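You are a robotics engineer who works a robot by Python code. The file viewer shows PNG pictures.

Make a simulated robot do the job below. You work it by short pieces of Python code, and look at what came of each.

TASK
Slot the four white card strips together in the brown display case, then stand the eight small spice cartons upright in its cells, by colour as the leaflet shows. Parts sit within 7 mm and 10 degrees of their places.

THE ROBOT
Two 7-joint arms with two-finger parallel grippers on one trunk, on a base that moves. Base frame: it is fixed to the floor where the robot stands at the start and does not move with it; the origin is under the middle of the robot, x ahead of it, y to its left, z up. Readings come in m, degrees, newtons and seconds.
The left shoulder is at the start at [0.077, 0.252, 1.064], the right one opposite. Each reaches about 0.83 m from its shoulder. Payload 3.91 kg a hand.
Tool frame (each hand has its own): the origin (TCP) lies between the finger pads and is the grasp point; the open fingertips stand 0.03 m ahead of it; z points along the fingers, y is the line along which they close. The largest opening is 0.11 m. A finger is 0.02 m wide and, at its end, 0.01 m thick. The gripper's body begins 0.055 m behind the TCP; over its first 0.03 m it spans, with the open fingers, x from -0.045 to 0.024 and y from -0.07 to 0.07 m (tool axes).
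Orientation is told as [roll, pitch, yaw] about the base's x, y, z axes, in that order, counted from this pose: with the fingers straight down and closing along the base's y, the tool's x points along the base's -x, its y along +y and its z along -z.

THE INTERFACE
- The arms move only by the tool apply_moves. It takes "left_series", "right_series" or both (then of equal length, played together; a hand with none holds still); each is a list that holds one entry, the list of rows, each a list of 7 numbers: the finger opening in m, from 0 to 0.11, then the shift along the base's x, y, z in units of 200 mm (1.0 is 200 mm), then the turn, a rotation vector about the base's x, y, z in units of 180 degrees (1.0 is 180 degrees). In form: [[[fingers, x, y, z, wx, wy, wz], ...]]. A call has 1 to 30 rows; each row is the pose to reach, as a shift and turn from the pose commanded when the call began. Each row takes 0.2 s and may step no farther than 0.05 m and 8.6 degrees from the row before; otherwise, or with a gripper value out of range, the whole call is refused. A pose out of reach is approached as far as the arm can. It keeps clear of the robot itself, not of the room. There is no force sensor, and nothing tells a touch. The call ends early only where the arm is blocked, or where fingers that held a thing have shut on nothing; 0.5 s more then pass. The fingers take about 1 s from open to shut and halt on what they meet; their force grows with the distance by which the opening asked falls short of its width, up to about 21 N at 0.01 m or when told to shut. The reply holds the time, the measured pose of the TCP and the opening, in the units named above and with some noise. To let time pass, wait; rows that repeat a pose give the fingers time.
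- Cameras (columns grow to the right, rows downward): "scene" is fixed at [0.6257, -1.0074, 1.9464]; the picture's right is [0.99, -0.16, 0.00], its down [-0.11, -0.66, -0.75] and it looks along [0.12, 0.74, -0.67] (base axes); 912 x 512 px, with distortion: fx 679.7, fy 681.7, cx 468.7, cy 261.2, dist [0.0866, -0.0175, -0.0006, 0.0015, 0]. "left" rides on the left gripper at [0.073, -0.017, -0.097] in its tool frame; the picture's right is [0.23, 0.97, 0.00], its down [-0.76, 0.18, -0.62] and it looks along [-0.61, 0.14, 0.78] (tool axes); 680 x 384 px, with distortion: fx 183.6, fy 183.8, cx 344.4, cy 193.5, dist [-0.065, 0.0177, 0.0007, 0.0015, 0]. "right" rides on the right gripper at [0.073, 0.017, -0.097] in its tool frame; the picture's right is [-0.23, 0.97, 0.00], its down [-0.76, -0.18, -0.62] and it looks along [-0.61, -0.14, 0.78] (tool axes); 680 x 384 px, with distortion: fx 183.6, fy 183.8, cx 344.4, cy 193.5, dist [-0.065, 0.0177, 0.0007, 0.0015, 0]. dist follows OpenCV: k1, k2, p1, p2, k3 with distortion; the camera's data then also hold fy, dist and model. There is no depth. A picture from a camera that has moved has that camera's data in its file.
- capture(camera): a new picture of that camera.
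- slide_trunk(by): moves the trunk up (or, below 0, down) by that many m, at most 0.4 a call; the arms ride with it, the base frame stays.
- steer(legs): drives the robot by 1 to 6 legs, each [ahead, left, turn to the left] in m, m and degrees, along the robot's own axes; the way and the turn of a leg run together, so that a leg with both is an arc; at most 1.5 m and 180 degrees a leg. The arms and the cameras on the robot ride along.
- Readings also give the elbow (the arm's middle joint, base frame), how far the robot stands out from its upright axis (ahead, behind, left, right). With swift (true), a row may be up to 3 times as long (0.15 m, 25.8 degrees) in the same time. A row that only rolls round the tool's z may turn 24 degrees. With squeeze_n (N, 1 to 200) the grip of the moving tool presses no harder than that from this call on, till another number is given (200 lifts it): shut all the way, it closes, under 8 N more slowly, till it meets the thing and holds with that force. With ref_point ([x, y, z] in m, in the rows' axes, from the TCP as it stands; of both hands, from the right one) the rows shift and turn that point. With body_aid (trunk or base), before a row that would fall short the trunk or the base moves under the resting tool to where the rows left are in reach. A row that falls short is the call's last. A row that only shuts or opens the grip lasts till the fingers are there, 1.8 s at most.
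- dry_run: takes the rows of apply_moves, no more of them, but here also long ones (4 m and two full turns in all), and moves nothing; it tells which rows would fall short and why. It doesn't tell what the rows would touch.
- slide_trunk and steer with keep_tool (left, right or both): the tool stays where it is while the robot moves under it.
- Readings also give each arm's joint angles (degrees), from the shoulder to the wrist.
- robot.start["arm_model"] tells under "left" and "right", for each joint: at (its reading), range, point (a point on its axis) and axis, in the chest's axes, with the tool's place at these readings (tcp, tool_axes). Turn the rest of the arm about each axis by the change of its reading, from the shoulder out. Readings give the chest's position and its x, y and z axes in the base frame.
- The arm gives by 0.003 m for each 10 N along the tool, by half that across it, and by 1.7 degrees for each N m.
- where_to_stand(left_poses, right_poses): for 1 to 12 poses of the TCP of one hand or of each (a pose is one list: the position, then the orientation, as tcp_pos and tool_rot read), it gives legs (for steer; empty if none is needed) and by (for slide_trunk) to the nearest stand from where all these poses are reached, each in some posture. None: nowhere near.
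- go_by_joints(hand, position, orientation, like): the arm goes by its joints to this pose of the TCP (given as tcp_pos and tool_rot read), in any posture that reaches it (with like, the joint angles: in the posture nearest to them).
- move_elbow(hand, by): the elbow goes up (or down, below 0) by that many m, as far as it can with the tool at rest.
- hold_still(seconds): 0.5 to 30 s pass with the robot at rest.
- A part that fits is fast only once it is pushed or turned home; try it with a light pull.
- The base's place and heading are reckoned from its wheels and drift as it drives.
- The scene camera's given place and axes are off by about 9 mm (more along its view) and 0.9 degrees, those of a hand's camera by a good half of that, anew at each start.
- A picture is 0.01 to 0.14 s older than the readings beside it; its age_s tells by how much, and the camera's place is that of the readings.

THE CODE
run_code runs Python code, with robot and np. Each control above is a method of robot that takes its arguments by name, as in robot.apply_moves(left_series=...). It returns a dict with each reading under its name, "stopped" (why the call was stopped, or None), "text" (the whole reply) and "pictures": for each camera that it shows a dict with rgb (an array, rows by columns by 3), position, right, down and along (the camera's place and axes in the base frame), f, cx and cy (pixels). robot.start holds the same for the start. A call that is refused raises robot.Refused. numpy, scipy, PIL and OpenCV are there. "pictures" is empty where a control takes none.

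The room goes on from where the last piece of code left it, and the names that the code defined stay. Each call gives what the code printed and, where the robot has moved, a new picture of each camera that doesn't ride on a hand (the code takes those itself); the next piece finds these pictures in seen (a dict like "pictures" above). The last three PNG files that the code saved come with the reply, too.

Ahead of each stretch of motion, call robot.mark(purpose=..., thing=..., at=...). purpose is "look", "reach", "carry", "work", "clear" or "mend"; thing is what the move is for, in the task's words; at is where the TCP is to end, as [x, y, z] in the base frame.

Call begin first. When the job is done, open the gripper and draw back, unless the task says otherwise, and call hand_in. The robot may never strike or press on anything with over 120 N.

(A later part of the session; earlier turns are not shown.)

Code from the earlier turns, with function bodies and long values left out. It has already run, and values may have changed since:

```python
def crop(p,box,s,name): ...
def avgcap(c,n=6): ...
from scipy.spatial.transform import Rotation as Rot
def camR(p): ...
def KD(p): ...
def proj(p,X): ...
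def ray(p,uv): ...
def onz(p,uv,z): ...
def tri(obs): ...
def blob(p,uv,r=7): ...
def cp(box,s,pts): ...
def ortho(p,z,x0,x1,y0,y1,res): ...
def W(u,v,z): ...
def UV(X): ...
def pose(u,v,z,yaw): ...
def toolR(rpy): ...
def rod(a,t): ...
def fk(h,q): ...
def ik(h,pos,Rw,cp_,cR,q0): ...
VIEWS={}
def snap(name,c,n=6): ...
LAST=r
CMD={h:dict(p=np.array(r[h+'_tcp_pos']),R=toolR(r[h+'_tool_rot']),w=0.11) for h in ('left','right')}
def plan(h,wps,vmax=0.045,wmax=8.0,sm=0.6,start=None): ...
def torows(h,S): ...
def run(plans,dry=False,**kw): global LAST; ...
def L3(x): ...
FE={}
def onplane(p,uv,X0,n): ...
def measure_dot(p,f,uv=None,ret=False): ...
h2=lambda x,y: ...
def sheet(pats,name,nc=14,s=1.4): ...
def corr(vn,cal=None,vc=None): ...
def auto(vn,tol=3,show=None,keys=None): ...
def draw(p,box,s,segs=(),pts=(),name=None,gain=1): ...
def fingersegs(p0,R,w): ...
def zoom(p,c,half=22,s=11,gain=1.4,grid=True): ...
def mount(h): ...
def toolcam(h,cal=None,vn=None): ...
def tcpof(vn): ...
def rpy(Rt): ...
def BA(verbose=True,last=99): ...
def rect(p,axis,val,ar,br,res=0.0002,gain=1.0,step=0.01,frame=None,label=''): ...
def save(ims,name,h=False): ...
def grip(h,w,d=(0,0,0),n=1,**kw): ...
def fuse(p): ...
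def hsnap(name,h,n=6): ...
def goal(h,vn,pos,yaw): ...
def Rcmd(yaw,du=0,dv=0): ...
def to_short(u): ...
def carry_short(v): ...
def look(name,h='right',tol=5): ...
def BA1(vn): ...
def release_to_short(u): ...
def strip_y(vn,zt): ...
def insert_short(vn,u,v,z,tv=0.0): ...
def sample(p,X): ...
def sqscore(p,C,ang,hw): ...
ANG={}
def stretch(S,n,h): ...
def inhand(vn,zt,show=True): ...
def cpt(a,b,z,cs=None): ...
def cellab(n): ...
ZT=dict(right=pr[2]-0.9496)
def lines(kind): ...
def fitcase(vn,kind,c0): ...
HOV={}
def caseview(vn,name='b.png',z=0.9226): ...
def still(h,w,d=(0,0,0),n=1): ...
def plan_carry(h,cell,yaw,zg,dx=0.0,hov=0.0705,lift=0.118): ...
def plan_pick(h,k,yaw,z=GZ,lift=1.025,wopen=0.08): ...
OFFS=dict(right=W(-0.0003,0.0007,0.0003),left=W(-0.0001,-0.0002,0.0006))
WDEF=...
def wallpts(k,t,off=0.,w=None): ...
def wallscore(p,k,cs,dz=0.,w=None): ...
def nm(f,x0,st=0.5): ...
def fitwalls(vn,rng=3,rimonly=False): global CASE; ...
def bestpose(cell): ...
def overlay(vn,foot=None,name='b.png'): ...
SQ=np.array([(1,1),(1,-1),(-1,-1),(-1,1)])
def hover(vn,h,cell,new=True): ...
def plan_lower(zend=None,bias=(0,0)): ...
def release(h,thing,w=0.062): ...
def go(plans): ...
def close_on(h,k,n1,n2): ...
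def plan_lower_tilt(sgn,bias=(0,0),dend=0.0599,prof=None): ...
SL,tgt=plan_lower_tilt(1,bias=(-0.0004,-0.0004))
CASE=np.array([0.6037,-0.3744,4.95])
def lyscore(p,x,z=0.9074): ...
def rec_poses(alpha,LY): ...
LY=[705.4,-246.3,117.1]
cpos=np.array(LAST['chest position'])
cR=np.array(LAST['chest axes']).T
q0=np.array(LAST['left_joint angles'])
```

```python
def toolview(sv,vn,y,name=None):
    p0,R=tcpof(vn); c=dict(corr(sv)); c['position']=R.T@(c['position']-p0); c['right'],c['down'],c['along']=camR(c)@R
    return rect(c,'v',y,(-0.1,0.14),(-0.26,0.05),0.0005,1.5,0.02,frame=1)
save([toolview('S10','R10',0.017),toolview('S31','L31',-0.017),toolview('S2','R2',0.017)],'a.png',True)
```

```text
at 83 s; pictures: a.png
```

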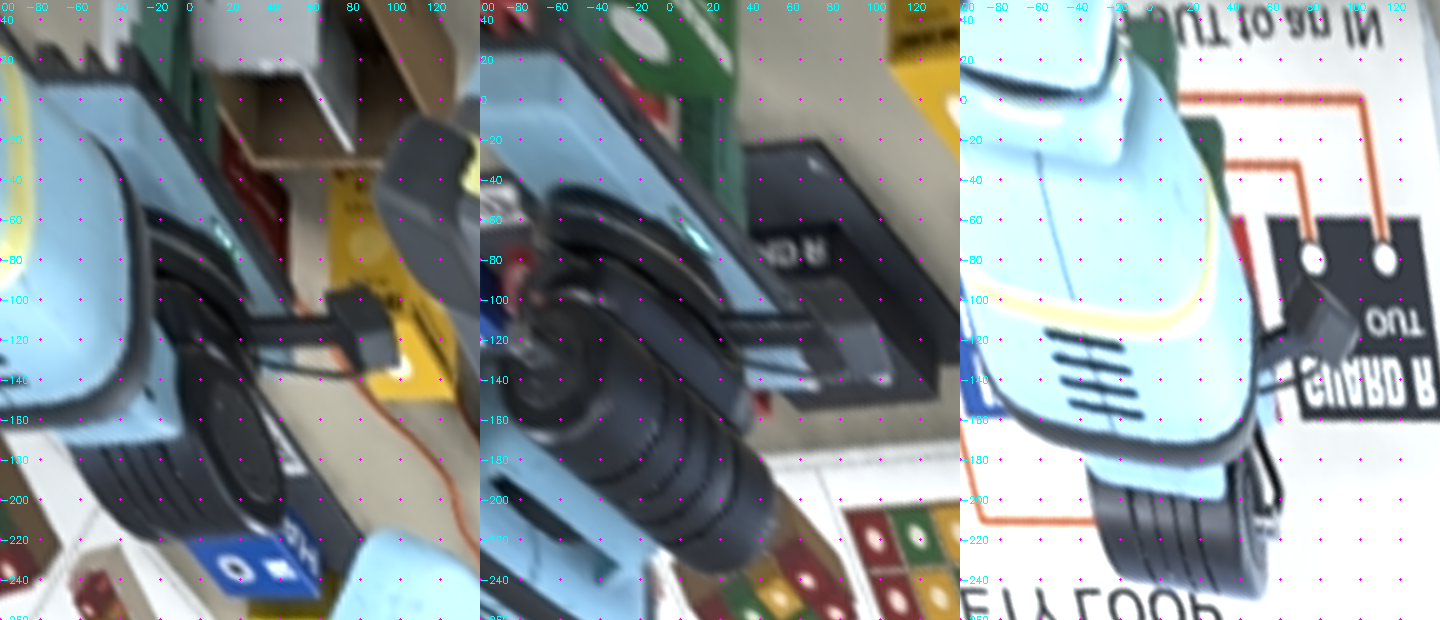

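```python
LY=[705.2,-246.1,116.7]
Pp,Rp,Pq,Rq=rec_poses(52,LY)
release('left','green spice carton')
c=CMD['left']['p'].copy()
SL=plan('left',[dict(p=c+[0,0,0.035],v=0.025),dict(p=np.r_[c[:2],1.02],v=0.04),dict(p=Pp+[0,0,0.095],R=Rp,w=0.065),dict(p=Pp+[0,0,0.05],v=0.022)])
print(np.c_[UV(SL[:,1:4]),UV(SL[:,4:])])
robot.mark(purpose='mend',thing='fallen red spice carton',at=L3(Pp))
r=go({'left':SL}); print(r['text'])
p,R=look('L33','left'); print(UV(Pp),Rot.from_matrix(R@Rp.T).as_rotvec(degrees=True),UV(r['left_elbow']),UV(p-R[:,2]*0.19))
draw(VIEWS['L33'],(0,0,680,384),2,name='c.png',gain=1.2)
save([rect(corr('L33'),'z',z,(-0.33,-0.17),(0.60,0.76),0.00025,1.2) for z in (0.9074,0.923)],'b.png',True)
```

```text
left 1 rows t 83.2 stopped None uvz [ 0.6334 -0.4009  0.9626] err mm [1.2 0.3 0.2] rot [-0.2, -0.1, 124.3] w 0.0627 q [129.7, 4.7, -102.2, 103.1, -79.1, 76.5, 11.0]
[[  0.6322  -0.4013   0.972   -0.0024  -0.0007   0.001 ]
 [  0.6324  -0.4004   0.9936  -0.2081  -0.0573   0.0867]
 [  0.6347  -0.3913   1.013   -2.5206  -0.6945   1.0501]
 [  0.6406  -0.3683   1.0153  -8.3514  -2.3009   3.4791]
 [  0.6475  -0.3413   1.0119 -15.1889  -4.1847   6.3276]
 [  0.6544  -0.3141   1.0082 -22.0692  -6.0803   9.1939]
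 [  0.6614  -0.287    1.0045 -28.9496  -7.9759  12.0602]
 [  0.6683  -0.2598   1.0008 -35.8297  -9.8715  14.9264]
 [  0.6752  -0.2329   0.997  -42.6494 -11.7503  17.7674]
 [  0.6809  -0.2107   0.9901 -48.269  -13.2986  20.1085]
 [  0.6829  -0.2027   0.9741 -50.2842 -13.8538  20.9481]
 [  0.6831  -0.2021   0.9563 -50.4384 -13.8963  21.0123]
 [  0.6831  -0.2021   0.948  -50.4398 -13.8967  21.0129]]
13 rows: every row is in reach
left 13 rows t 86.2 stopped None uvz [ 0.6828 -0.2016  0.9472] err mm [-0.3  0.5 -0.8] rot [-0.2, 51.9, 146.6] w 0.0652 q [110.6, 66.9, -101.2, 132.4, -110.6, 28.0, 9.9]
time_s: 86.2
left_tcp_pos: [0.6915, 0.1692, 0.9472]
left_tool_rot: [-0.2, 51.9, 146.6]
left_width: 0.0652
left_joint angles: [110.6, 66.9, -101.2, 132.4, -110.6, 28.0, 9.9]
left_elbow: [0.3113, 0.4146, 1.1242]
right_tcp_pos: [0.9176, -0.1684, 0.9611]
right_tool_rot: [-0.1, -0.2, 81.7]
right_width: 0.0804
right_joint angles: [121.3, 53.5, -96.1, 112.2, 92.1, -87.0, 5.7]
right_elbow: [0.874, -0.4743, 1.1633]
left joints allow a turn about the tool's z of: [240.0, -170.0]
trunk travel left (down, up): [-0.409, 0.105]
robot x, y, heading: [0.3835, -0.1752, 28.8]
stands out: [0.528, 0.287, 0.614, 0.57]
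chest position: [0.4217, -0.1515, 1.1548]
chest axes: [[0.7876, 0.4347, -0.4367], [-0.4832, 0.8755, 0.0], [0.3823, 0.211, 0.8996]]
L33 [('k5', [-0.6, -0.1]), ('k6', [-0.7, 0.1]), ('k7', [-0.6, 0.3])]
  fit rms px 0.08241586675276825 [-0.5 -0.5  0.4 -0.7 -0.2 -0. ]
L33 true [ 0.682  -0.2024  0.9479] yaw 146.70 tilt uv [-46.51 -23.29] true-cmd [-1.1 -0.3 -0. ]
[ 0.6831 -0.2021  0.898 ] [ 0.0423 -0.0422 -0.1264] [0.4776 0.2017 1.1242] [ 0.6149 -0.0685  1.0649]
at 86 s; pictures: scene, c.png, b.png
```

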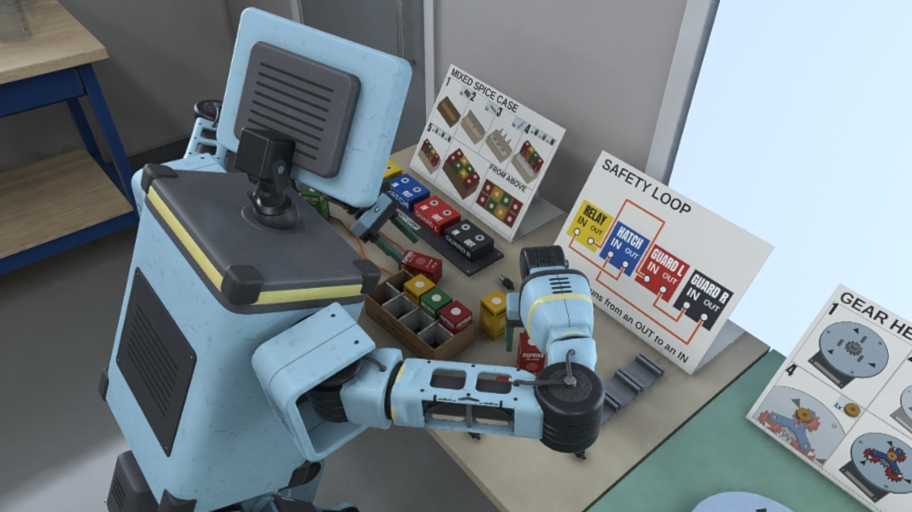

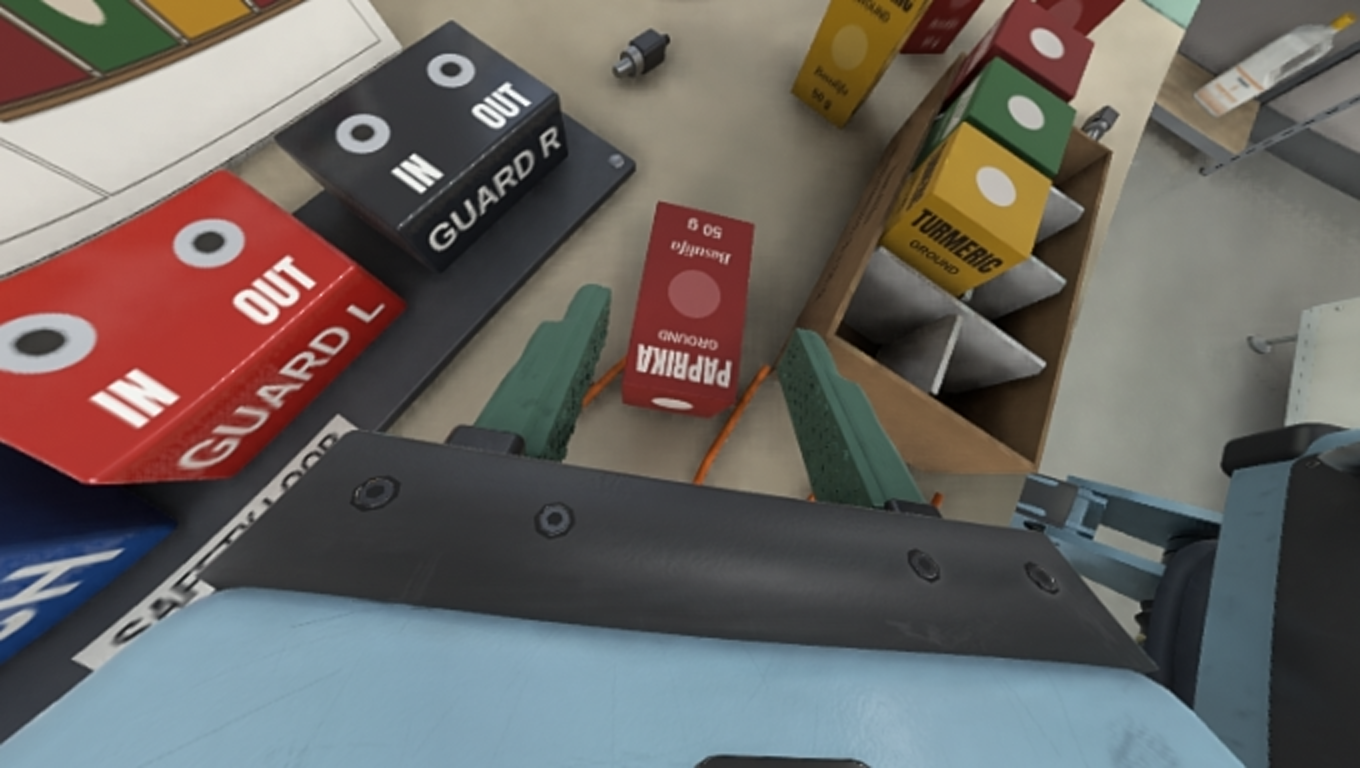

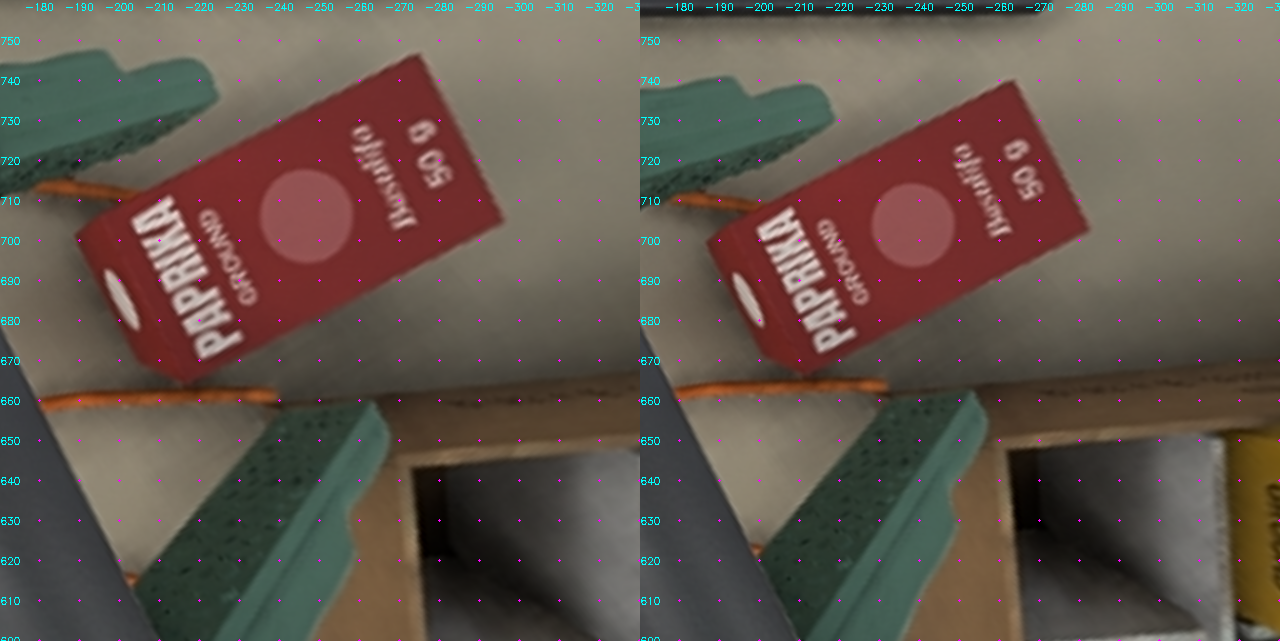

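```python
fitwalls('L33',rng=1); overlay('L33',name='a.png')
SL=plan('left',[dict(p=Pp+W(0.0008,0.0003,0.0003),v=0.012)])
r=go({'left':SL})
p,R=look('L34','left'); pc=corr('L34'); s=nm(lambda x:lyscore(pc,x),np.array([705.2,-246.1,116.7,44.8,23.9])); print(s.x)
C=W(s.x[0]/1000,s.x[1]/1000,0.8835); y=(C-p)@R[:,1]; print('lateral',y); assert abs(y)<0.003
d=UV(R[:,1]*y); r=grip('left',0.0,(d[0],d[1],0),n=2)
p,R=look('L35','left'); pc=corr('L35'); s=nm(lambda x:lyscore(pc,x),s.x); print(s.x)
a=np.radians(s.x[2]); dtop=W(np.cos(a),np.sin(a),0); C=W(s.x[0]/1000,s.x[1]/1000,0.8835)
HC=R.T@(C-p); HD=R.T@dtop; print(HC,HD,np.degrees(np.arctan2(-HD[0],-HD[2])))
def boxsegs(C,d,hl=0.0448,hw=0.0239):
    ey=np.array([0,1.,0]); ex=np.cross(ey,d); c=[[C+sz*hl*d+a*hw*ex+b*hw*ey for a,b in SQ] for sz in(1,-1)]
    return [(c[j][i],c[j][(i+1)%4]) for j in(0,1) for i in range(4)]+[(c[0][i],c[1][i]) for i in range(4)]
draw(toolcam('left',vn='L35'),(240,40,460,260),4,boxsegs(HC,HD),name='c.png',gain=1.2)
```

```text
case [ 0.6039 -0.3742  5.1053] dz -0.7 long [1.  0.4](15) w1 [ 0.7 -1.7](10) w2 [ 0.4 -2.9](4) w3 [0.7 0.5](3)
6 rows: every row is in reach
left 6 rows t 87.7 stopped None uvz [ 0.6847 -0.2011  0.8985] err mm [0.8 0.7 0.2] rot [-0.2, 51.9, 146.6] w 0.0652 q [102.9, 65.1, -101.8, 128.6, -118.6, 23.7, 11.0]
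L34 []
L34 true [ 0.6852 -0.2008  0.8981] yaw 146.59 tilt uv [-46.47 -23.28] true-cmd [ 1.3  1.  -0.2]
[ 705.8335 -244.5211  117.0005   44.4633   23.7537]
lateral 0.0010815649347452828
left 2 rows t 88.7 stopped None uvz [ 0.6848 -0.2033  0.8981] err mm [ 1.8 -1.  -0.2] rot [-0.1, 52.0, 146.7] w 0.0467 q [102.7, 65.1, -101.6, 128.8, -118.9, 23.9, 11.4]
L35 []
L35 true [ 0.6843 -0.2022  0.8983] yaw 146.73 tilt uv [-46.53 -23.3 ] true-cmd [1.4 0.1 0.1]
[ 706.39   -246.5006  116.6219   44.8674   23.5045]
[0.0187 0.     0.0482] [-0.6151  0.0006 -0.7885] 37.95884210401521
at 89 s; pictures: scene, a.png, c.png
```

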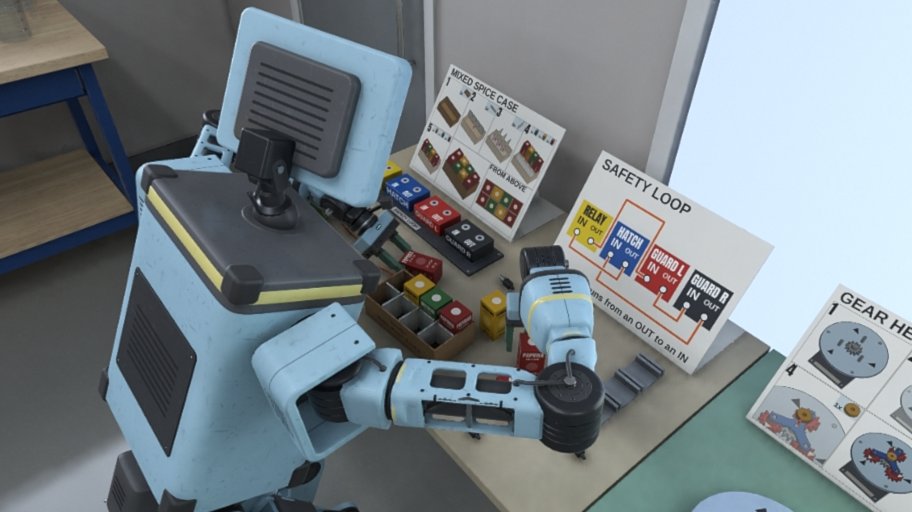

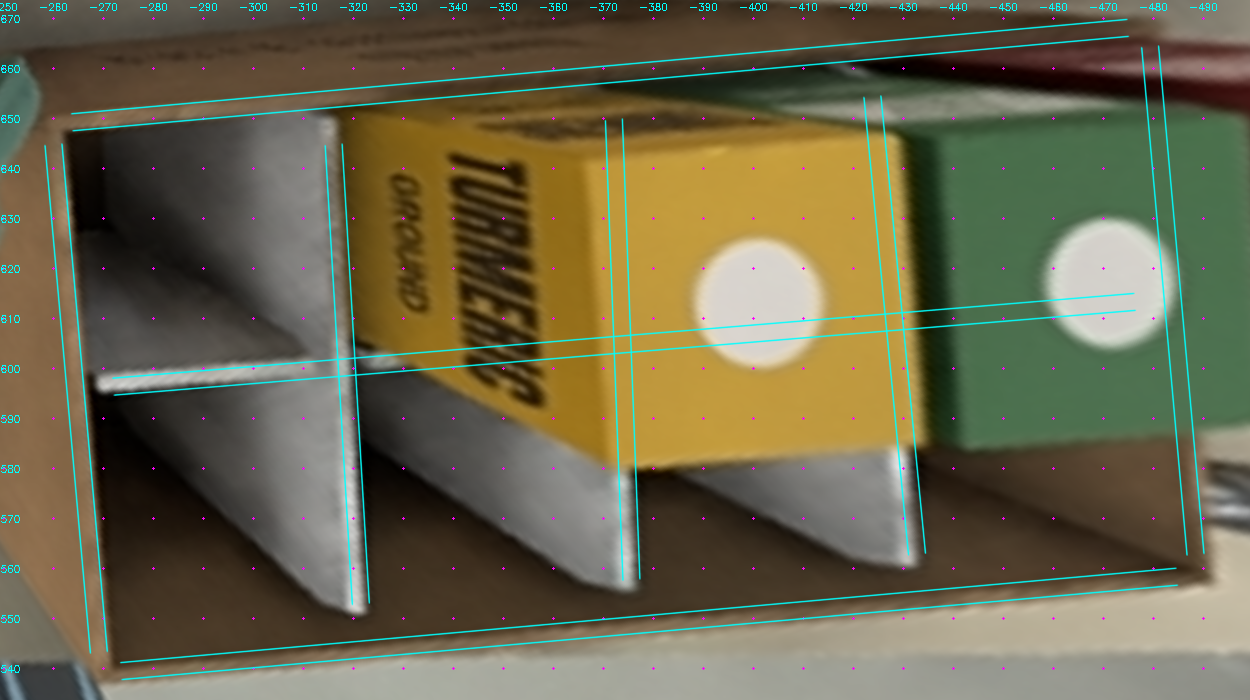

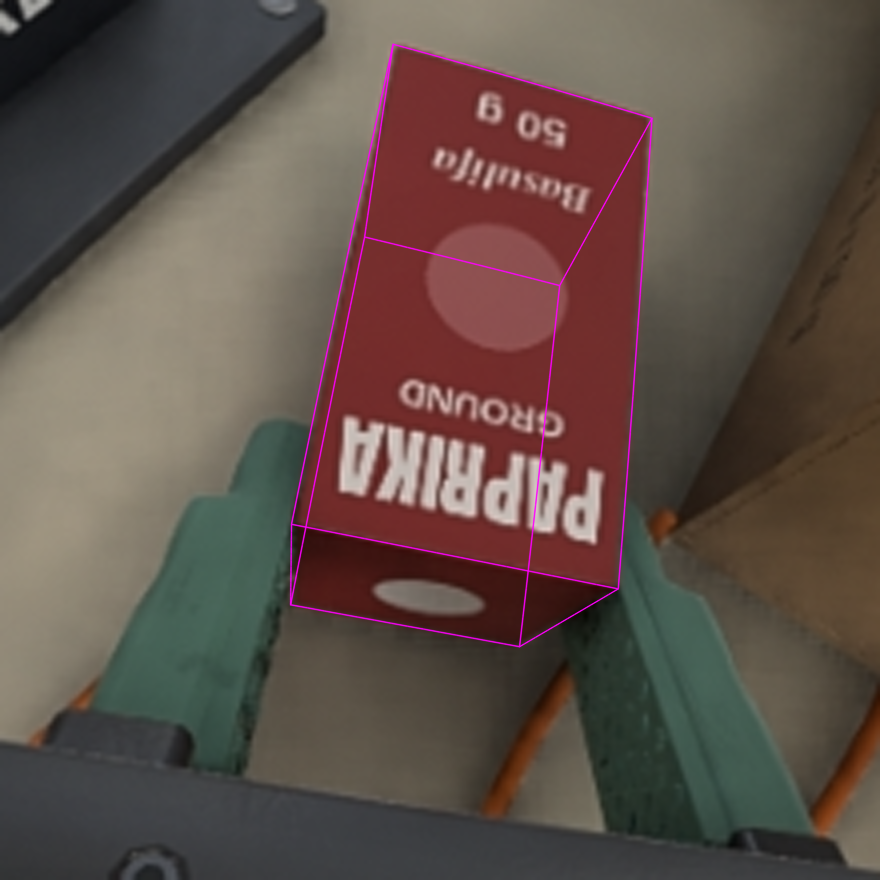

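```python
HEX=np.cross([0,1.,0],HD)
def upright_pose(T,yaw,zb):
    beta=np.arctan2(-HD[0],-HD[2]); R0=toolR([0,0,yaw]); R=R0@rod([0,1,0],-beta); assert (R@HD)[2]>0.999
    return np.r_[T[:2],zb+0.0448]-R@HC,R
T,yaw=bestpose('B1'); Pq,Rq=upright_pose(T,yaw+90,0.9335)
c=CMD['left']['p'].copy(); R0=CMD['left']['R']; rv=Rot.from_matrix(Rq@R0.T).as_rotvec(); Rf=lambda f:Rot.from_rotvec(rv*f).as_matrix()@R0
SL=plan('left',[dict(p=c+[0,0,0.02],v=0.015),dict(p=c+[0,0,0.11],R=Rf(0.3),v=0.03),dict(p=Pq+OFFS['left']+[0,0,0.045],R=Rq),dict(p=Pq+OFFS['left']+[0,0,0.008],v=0.016),dict(p=Pq+OFFS['left'],v=0.008)],wmax=7.5)
cor=np.array([HC+sz*0.0448*HD+a*0.0239*HEX+[0,b*0.0239,0] for sz in(1,-1) for a,b in SQ])
for s in SL:
    R=Rot.from_rotvec(s[4:],degrees=True).as_matrix()@R0; X=UV(s[1:4]+cor@R.T); print(X[np.argmin(X[:,2])],X[:,0].min().round(3),X[:,1].min().round(3),UV(s[1:4]+R@[0.088,-0.017,-0.095]))
robot.mark(purpose='mend',thing='fallen red spice carton (turn upright, to the first back cell)',at=L3(Pq-[0,0,0.071]))
r=go({'left':SL})
p,R=look('L36','left'); print(Rot.from_matrix(R@Rq.T).as_rotvec(degrees=True))
draw(toolcam('left',vn='L36'),(0,0,680,384),2,boxsegs(HC,HD),name='c.png',gain=1.2)
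draw(toolcam('left',vn='L36'),(240,20,460,240),4,boxsegs(HC,HD),name='a.png',gain=1.5)
bot=p+R@(HC-0.0448*HD); print(UV(bot),UV(T),UV(R@HD)); overlay('L36',bot+SQ@np.array([R@HEX,R[:,1]])*0.0239)
```

```text
best offset [ 0.73  0.08 -0.32] min clearance 1.1
[ 0.7039 -0.2972  0.8652] 0.664 -0.297 [ 0.6888 -0.1763  1.0319]
[ 0.7032 -0.2964  0.8772] 0.663 -0.298 [ 0.6897 -0.1791  1.0466]
[ 0.7006 -0.2929  0.8898] 0.662 -0.298 [ 0.6931 -0.1902  1.0688]
[ 0.6968 -0.2869  0.9024] 0.661 -0.298 [ 0.6975 -0.2056  1.0923]
[ 0.6925 -0.2796  0.9157] 0.659 -0.296 [ 0.7015 -0.2217  1.1137]
[ 0.6866 -0.2738  0.926 ] 0.656 -0.295 [ 0.7034 -0.2402  1.1291]
[ 0.6772 -0.2731  0.929 ] 0.65 -0.3 [ 0.7014 -0.2644  1.1339]
[ 0.6666 -0.2736  0.9302] 0.643 -0.305 [ 0.6975 -0.2901  1.1337]
[ 0.656  -0.2735  0.9327] 0.636 -0.309 [ 0.693  -0.3149  1.1316]
[ 0.6455 -0.2729  0.9367] 0.629 -0.312 [ 0.6879 -0.3385  1.1279]
[ 0.6352 -0.2718  0.9424] 0.622 -0.314 [ 0.682  -0.3608  1.1228]
[ 0.6252 -0.2706  0.9497] 0.616 -0.315 [ 0.6755 -0.3815  1.1165]
[ 0.6155 -0.2693  0.9586] 0.61 -0.316 [ 0.6683 -0.4004  1.1092]
[ 0.6065 -0.2683  0.9685] 0.604 -0.316 [ 0.6607 -0.4172  1.101 ]
[ 0.6003 -0.2679  0.9716] 0.6 -0.315 [ 0.655  -0.4278  1.0903]
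[ 0.5989 -0.2678  0.9608] 0.599 -0.315 [ 0.6536 -0.4303  1.076 ]
[ 0.5988 -0.2678  0.9467] 0.599 -0.315 [ 0.6535 -0.4304  1.0618]
[ 0.6505 -0.3114  0.9374] 0.599 -0.315 [ 0.6535 -0.4304  1.0525]
[ 0.5988 -0.2678  0.9341] 0.599 -0.315 [ 0.6535 -0.4304  1.0492]
19 rows: every row is in reach
left 19 rows t 92.9 stopped None uvz [ 0.6251 -0.305   1.0281] err mm [-0.8 -0.6 -0.3] rot [-0.1, -37.8, 124.9] w 0.0467 q [144.5, -1.8, -112.3, 98.8, -59.7, 103.2, 4.5]
L36 [('k4', [-0.2, -0.6]), ('k5', [0.3, -0.5]), ('k6', [0.6, -0.4]), ('l4', [0.8, -0.4])]
  fit rms px 0.1574781789537354 [-0.  -0.4  0.7  0.8 -0.1 -0.1]
L36 true [ 0.6256 -0.3055  1.029 ] yaw 125.02 tilt uv [37.68  2.94] true-cmd [-0.3 -1.1  0.7]
[-0.0262 -0.2573 -0.1248]
[ 0.6247 -0.291   0.9347] [ 0.6247 -0.2894  0.923 ] [-0.0043  0.0026  1.    ]
at 93 s; pictures: scene, c.png, a.png, b.png
```

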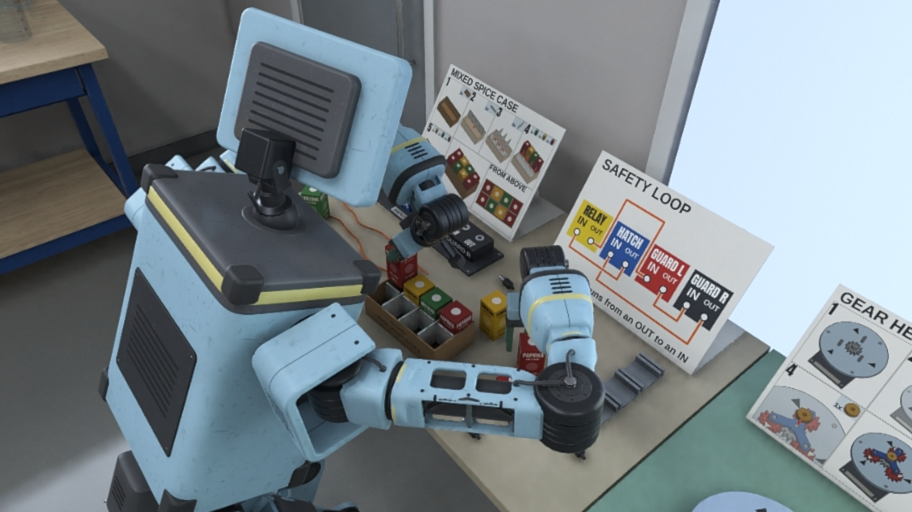

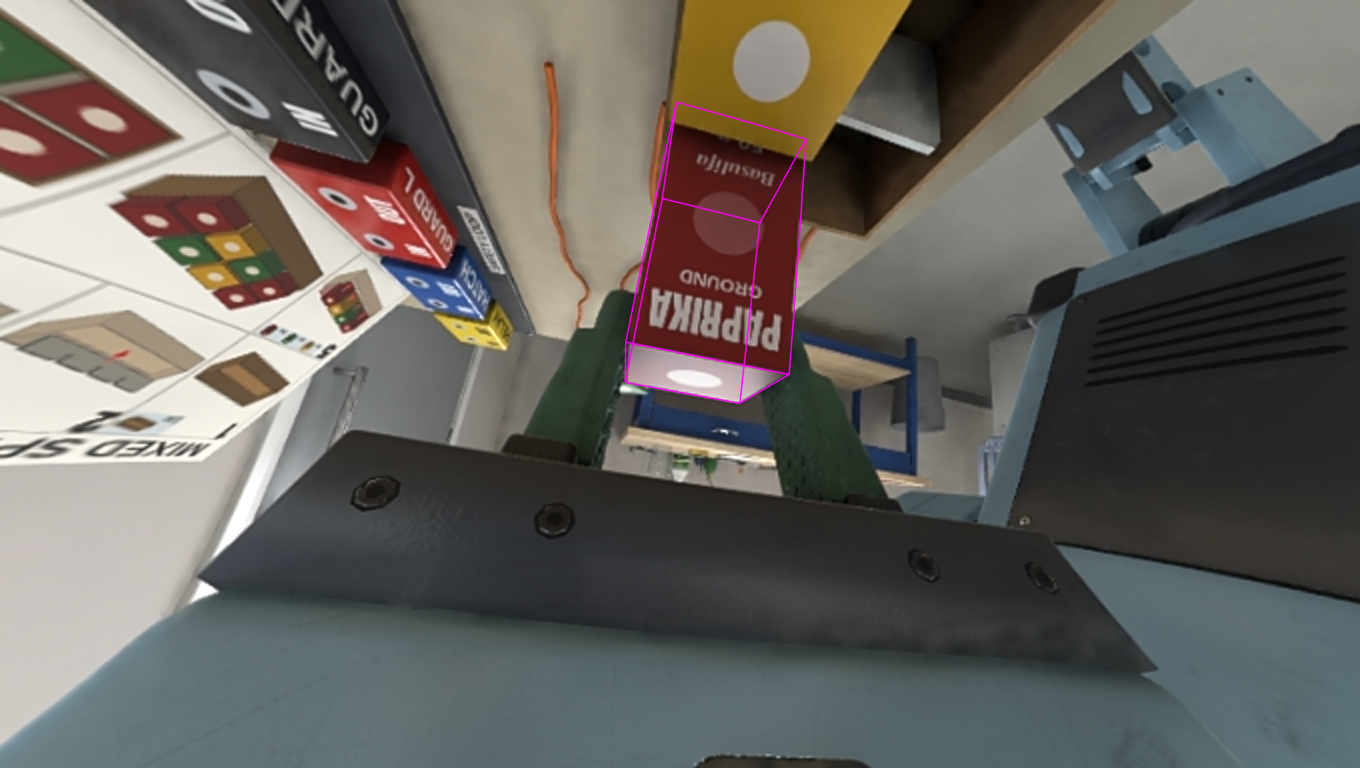

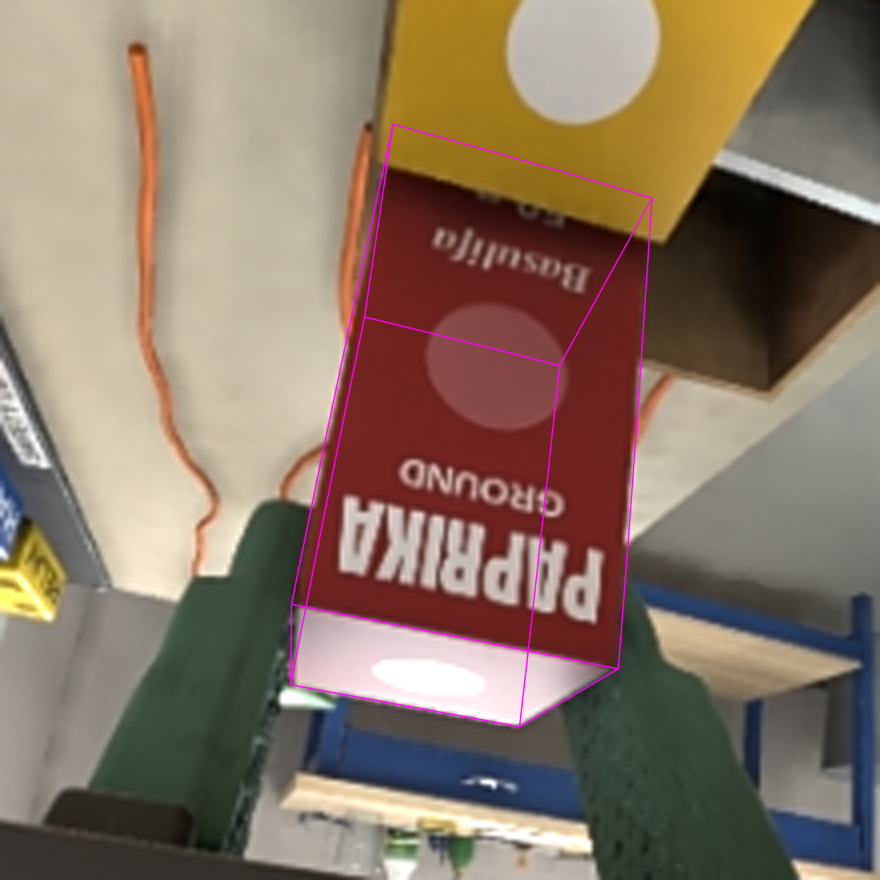

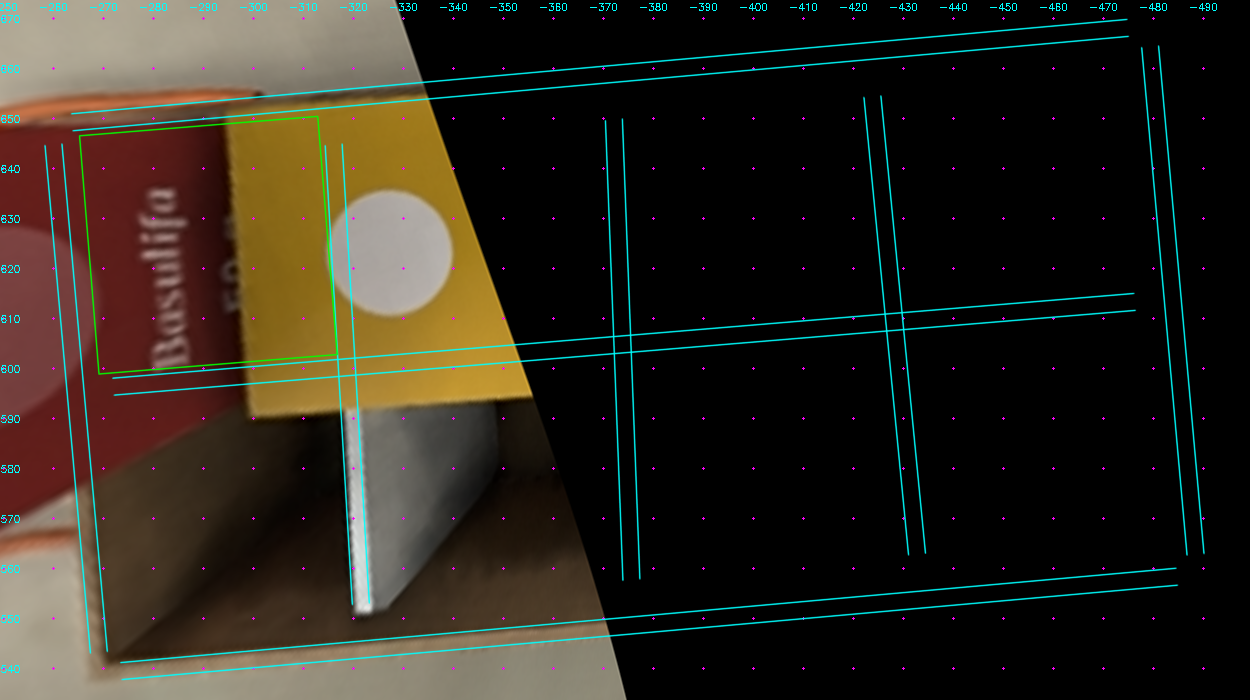

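```python
S36=snap('S36','scene',12)
segs=[(p+R@a,p+R@b) for a,b in boxsegs(HC,HD)]
for k in ['w0','w1','long','front','w2','w3','w4']:
    t=np.array([WDEF[k][2][0][0],WDEF[k][2][-1][1]]); X=cpt(*wallpts(k,t),WDEF[k][3]); segs.append((X[0],X[1]))
save([draw(corr('S36'),(358,235,428,330),10,s_,gain=1.5) for s_ in ([],segs)],'a.png',True)
```

```text
at 93 s; pictures: a.png
```

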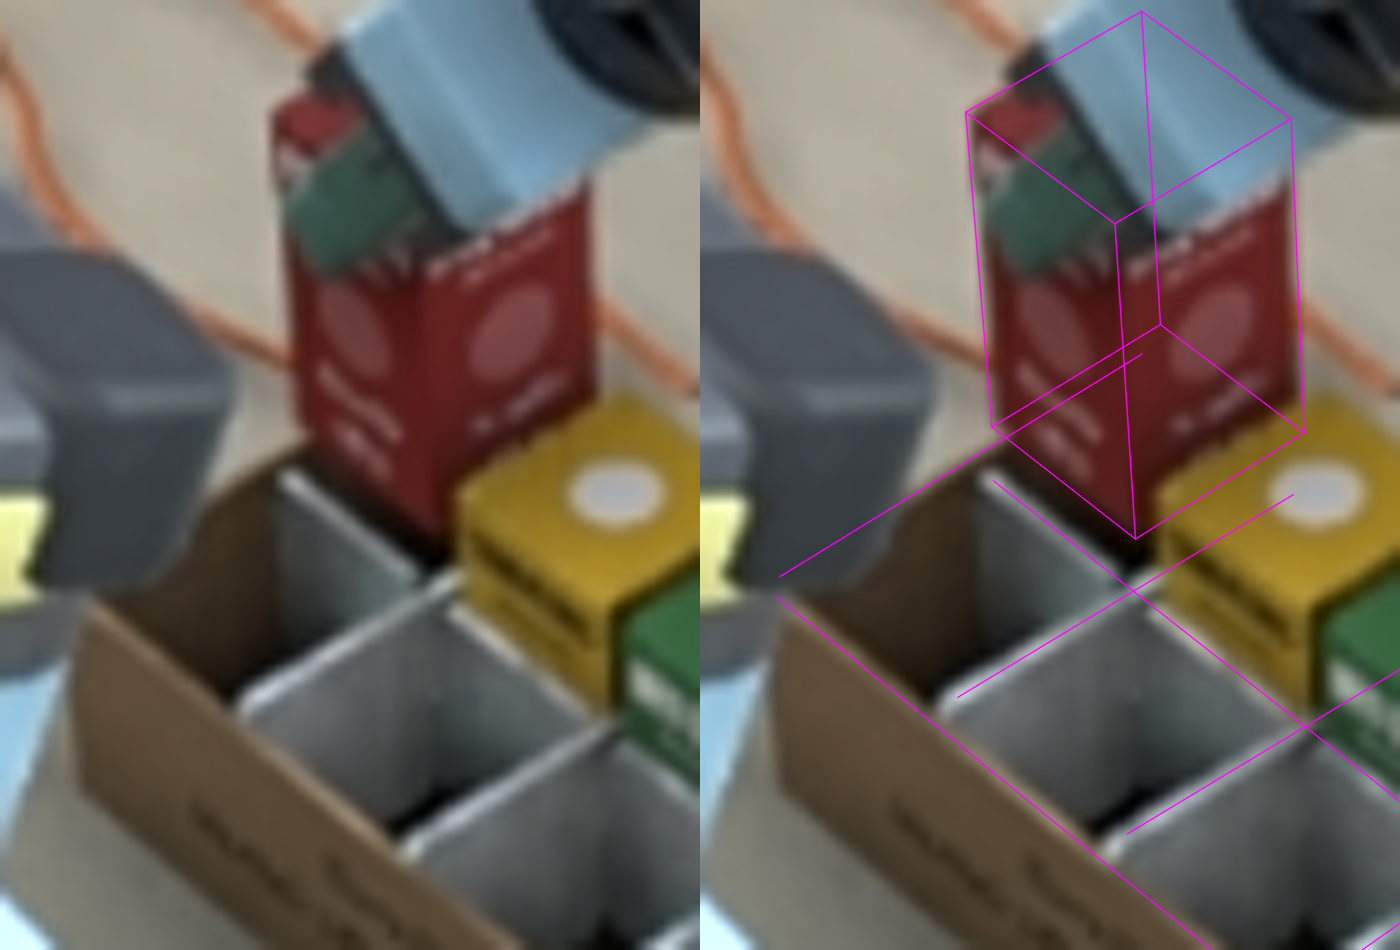

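```python
c=CMD['left']['p'].copy(); gp=c+W(0.0,0.0009,-0.0716)
SL=plan('left',[dict(p=np.r_[gp[:2],c[2]-0.005],v=0.005),dict(p=np.r_[gp[:2],c[2]-0.017],v=0.006),dict(p=gp+[0,0,0.005],v=0.015),dict(p=gp,v=0.005)])
robot.mark(purpose='carry',thing='red spice carton into the first back cell',at=L3(gp))
r=go({'left':SL})
p,R=look('L37','left'); bot=p+R@(HC-0.0448*HD); print(UV(bot))
draw(toolcam('left',vn='L37'),(0,0,680,384),2,boxsegs(HC,HD),name='c.png',gain=1.2)
S37=snap('S37','scene',8); draw(corr('S37'),(350,230,480,370),6,segs[12:],gain=1.4,name='a.png')
```

```text
9 rows: every row is in reach
left 9 rows t 94.8 stopped None uvz [ 0.6255 -0.3053  0.958 ] err mm [-0.4 -1.8  1.2] rot [0.0, -37.8, 124.9] w 0.0467 q [137.8, -4.3, -117.8, 98.7, -65.0, 96.9, 6.9]
L37 [('k6', [2.3, 0.5])]
  fit rms px 0.017505591061522455 [ 0.6 -0.1  0.2  0.3 -0.4 -1. ]
L37 true [ 0.6265 -0.3048  0.9583] yaw 124.88 tilt uv [37.74  2.95] true-cmd [ 0.6 -1.3  1.5]
[ 0.6255 -0.2901  0.864 ]
at 95 s; pictures: scene, c.png, a.png
```

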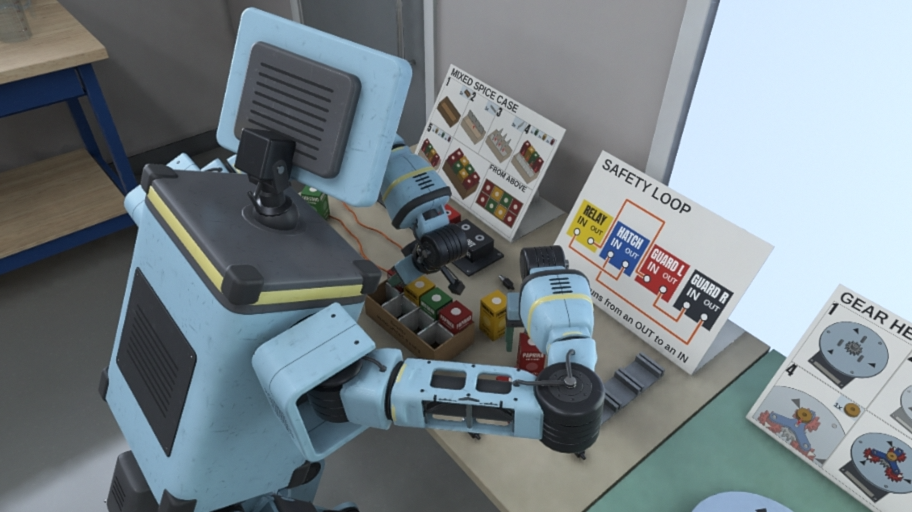

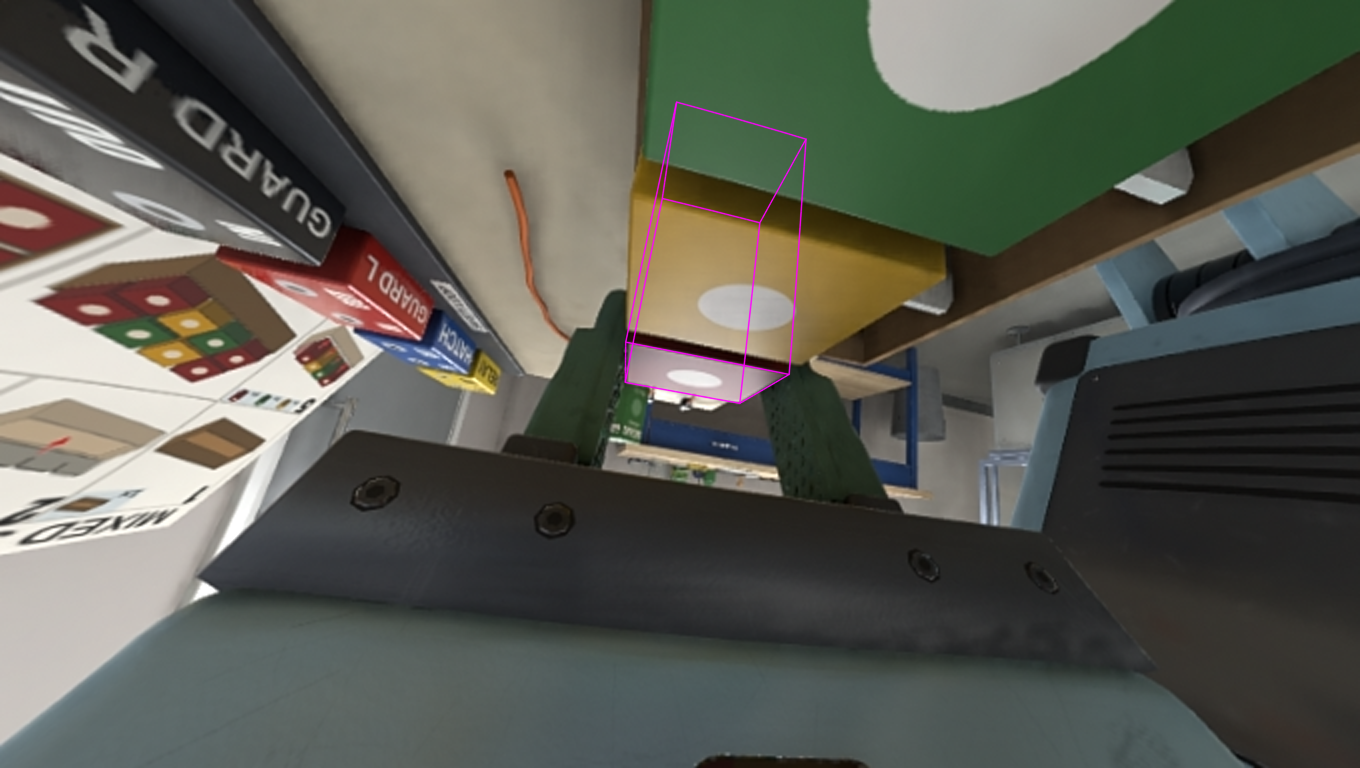

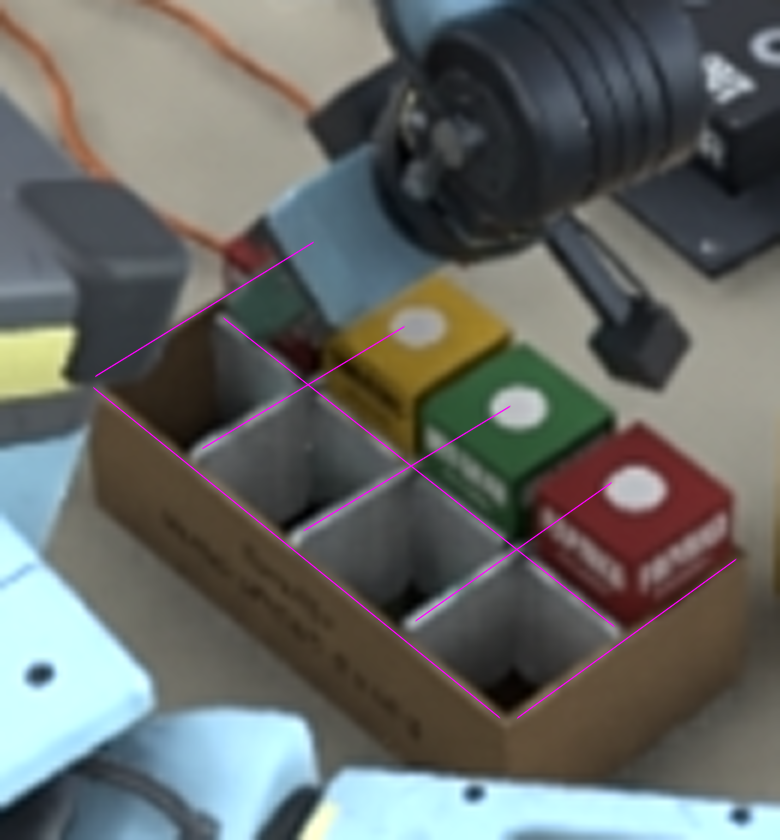

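```python
pr,_=look('R38','right'); cr,a,i1=inhand('R38',pr[2]-0.9496); assert np.hypot(*cr[:2])<0.003
robot.mark(purpose='clear',thing='red spice carton (right hand grips the next red one)',at=L3(CMD['left']['p']+[0,0,0.06]))
r=run({'left':still('left',0.062,n=2),'right':still('right',0.0,n=2)}); assert 0.043<r['right_width']<0.05
FE['R3']['gone']=True
pr,_=look('R39','right'); ZT['right']=pr[2]-0.9496; cr,a,i2=inhand('R39',ZT['right'])
T,yaw=bestpose('F1')
SR,g=plan_carry('right','F1',yaw,pr[2],cr[0],lift=0.11)
SL=plan_pick('left','G1',ANG['G1']+90,z=0.9716,lift=1.03)
print(np.c_[UV(SR[:,1:4]),SR[:,6]]); print(np.c_[UV(SL[:,1:4]),UV(SL[:,4:])])
robot.mark(purpose='carry',thing='red spice carton (left hand goes to the green one)',at=L3(g+[0,0,0.003]))
r=go({'right':SR,'left':SL})
hover('R40','right','F1')
pl,_=look('L40','left'); cl,a,i1=inhand('L40',pl[2]-0.9496); save([i1],'a.png')
draw(VIEWS['R40'],(0,0,680,384),2,name='c.png',gain=1.2)
```

```text
R38 [('R3', [1.1, 0.2]), ('s5', [-0.3, 0.7]), ('s6', [-0.6, 0.9]), ('s7', [-1.2, 1.1])]
  fit rms px 0.06439228269751106 [ 1.  -0.  -0.7  0.2  1.4  0.2]
R38 true [ 0.7091 -0.6076  0.9591] yaw 81.73 tilt uv [ 0.05 -0.21] true-cmd [ 1.   0.  -0.2]
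R38 dot in tool mm [1.  0.2 9.5] radii [9.65 9.67] angle 0.8 hw 24.0
left 2 rows t 96.2 stopped None uvz [ 0.6271 -0.3032  0.9567] err mm [ 1.2  0.3 -0.1] rot [-0.2, -37.9, 124.9] w 0.0619 q [137.6, -4.3, -118.0, 98.7, -65.2, 96.8, 6.9]
right 2 rows t 96.2 stopped None uvz [ 0.708  -0.6073  0.961 ] err mm [-0.1  0.4  1.7] rot [-0.1, -0.2, 81.7] w 0.0464 q [121.3, 53.6, -96.0, 112.3, 92.2, -87.1, 5.7]
R39 [('s5', [-0.1, 0.4]), ('s6', [-0.3, 0.6]), ('s7', [-0.8, 0.8])]
  fit rms px 0.08359591225672221 [ 0.2 -0.1 -0.3  0.6  1.2 -0.4]
R39 true [ 0.7082 -0.6073  0.9594] yaw 81.71 tilt uv [ 0.11 -0.19] true-cmd [0.1 0.4 0.1]
R39 dot in tool mm [0.6 0.1 9.8] radii [9.53 9.65] angle 0.6 hw 24.0
  best offset [ 0.86  0.81 -0.79] min clearance 0.9
[[  0.7081  -0.6077   0.9678   0.    ]
 [  0.7081  -0.6077   0.9921  -0.0001]
 [  0.708   -0.6074   1.0286  -0.0409]
 [  0.705   -0.6007   1.0616  -1.0531]
 [  0.6926  -0.5725   1.0743  -5.2853]
 [  0.675   -0.5329   1.0761 -11.2425]
 [  0.6571  -0.4923   1.077  -17.3372]
 [  0.6392  -0.4517   1.078  -23.4332]
 [  0.6213  -0.4112   1.0789 -29.5291]
 [  0.6033  -0.3706   1.0799 -35.6242]
 [  0.5858  -0.3308   1.0804 -41.6053]
 [  0.5728  -0.3016   1.0756 -45.9984]
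 [  0.5695  -0.2941   1.0599 -47.1325]
 [  0.5694  -0.2937   1.0431 -47.1833]
 [  0.5694  -0.2937   1.0335 -47.1835]
 [  0.5694  -0.2937   1.0302 -47.1835]]
[[  0.6259  -0.3035   0.9662  -0.0001  -0.       0.0001]
 [  0.6259  -0.3033   0.9884  -0.0231  -0.0095   0.022 ]
 [  0.626   -0.297    1.0158  -0.5851  -0.2419   0.5587]
 [  0.6263  -0.2694   1.0291  -3.0903  -1.2774   2.9508]
 [  0.6268  -0.2281   1.0309  -6.8281  -2.8224   6.5198]
 [  0.6273  -0.1853   1.0315 -10.6964  -4.4213  10.2134]
 [  0.6278  -0.1426   1.032  -14.5665  -6.021   13.9088]
 [  0.6283  -0.0998   1.0326 -18.4366  -7.6207  17.6042]
 [  0.6287  -0.0571   1.0331 -22.3067  -9.2204  21.2995]
 [  0.6292  -0.0143   1.0337 -26.1768 -10.8201  24.9949]
 [  0.6297   0.0283   1.0342 -30.0377 -12.4159  28.6814]
 [  0.6302   0.0673   1.0326 -33.5676 -13.875   32.0519]
 [  0.6304   0.0873   1.0207 -35.3731 -14.6213  33.7759]
 [  0.6304   0.09     1.0031 -35.62   -14.7234  34.0117]
 [  0.6304   0.0901   0.9888 -35.6253 -14.7256  34.0167]
 [  0.6304   0.0901   0.9774 -35.6253 -14.7256  34.0167]
 [  0.6304   0.0901   0.9722 -35.6253 -14.7256  34.0167]]
17 rows: every row is in reach
right 17 rows t 99.9 stopped None uvz [ 0.5708 -0.2943  1.0296] err mm [ 1.5 -0.6 -0.6] rot [0.1, -0.1, 34.8] w 0.0464 q [137.8, 4.2, -95.3, 111.5, 109.3, -78.9, 98.7]
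left 17 rows t 99.9 stopped None uvz [0.6309 0.0904 0.972 ] err mm [ 0.5  0.3 -0.2] rot [0.0, 0.0, 160.2] w 0.0785 q [143.1, 87.9, -114.9, 121.4, -88.1, 91.5, -15.4]
R40 [('R2', [-0.9, 0.6]), ('k0', [-0.3, -0.1]), ('k2', [-0.3, 0.1])]
  fit rms px 0.053320533024692036 [-0.2  0.2 -0.3  1.1  0.8 -0.2]
R40 true [ 0.5706 -0.2946  1.0296] yaw 34.65 tilt uv [ 0.12 -0.02] true-cmd [ 1.3 -0.9 -0.6]
R40 dot in tool mm [0.5 0.1 9.8] radii [9.54 9.61] angle 0.6 hw 24.0
  case [ 0.6043 -0.3745  4.9242] dz -1.3 long [0.7 0.5](14) w1 [ 0.7 -1.7](1) w2 [ 0.4 -2.9](17) w3 [0.7 0. ](11)
  best offset [ 0.81  0.81 -0.79] min clearance 0.9
  cell [ 0.5704 -0.2938  0.923 ] yaw 34.3 carton bottom [ 0.5702 -0.2944  0.9302] diff mm [ 0.2  0.6 -7.2]
L40 [('G1', [-0.6, -1.3])]
  fit rms px 0.03352631152914012 [-0.7 -0.3  0.4 -0.2  0.5  0.1]
L40 true [0.6304 0.0904 0.9726] yaw 160.25 tilt uv [0.08 0.04] true-cmd [-0.   0.3  0.4]
L40 dot in tool mm [ 0.2 -0.1 23. ] radii [9.67 9.69] angle 0.8 hw 23.6
at 100 s; pictures: scene, b.png, a.png, c.png
```

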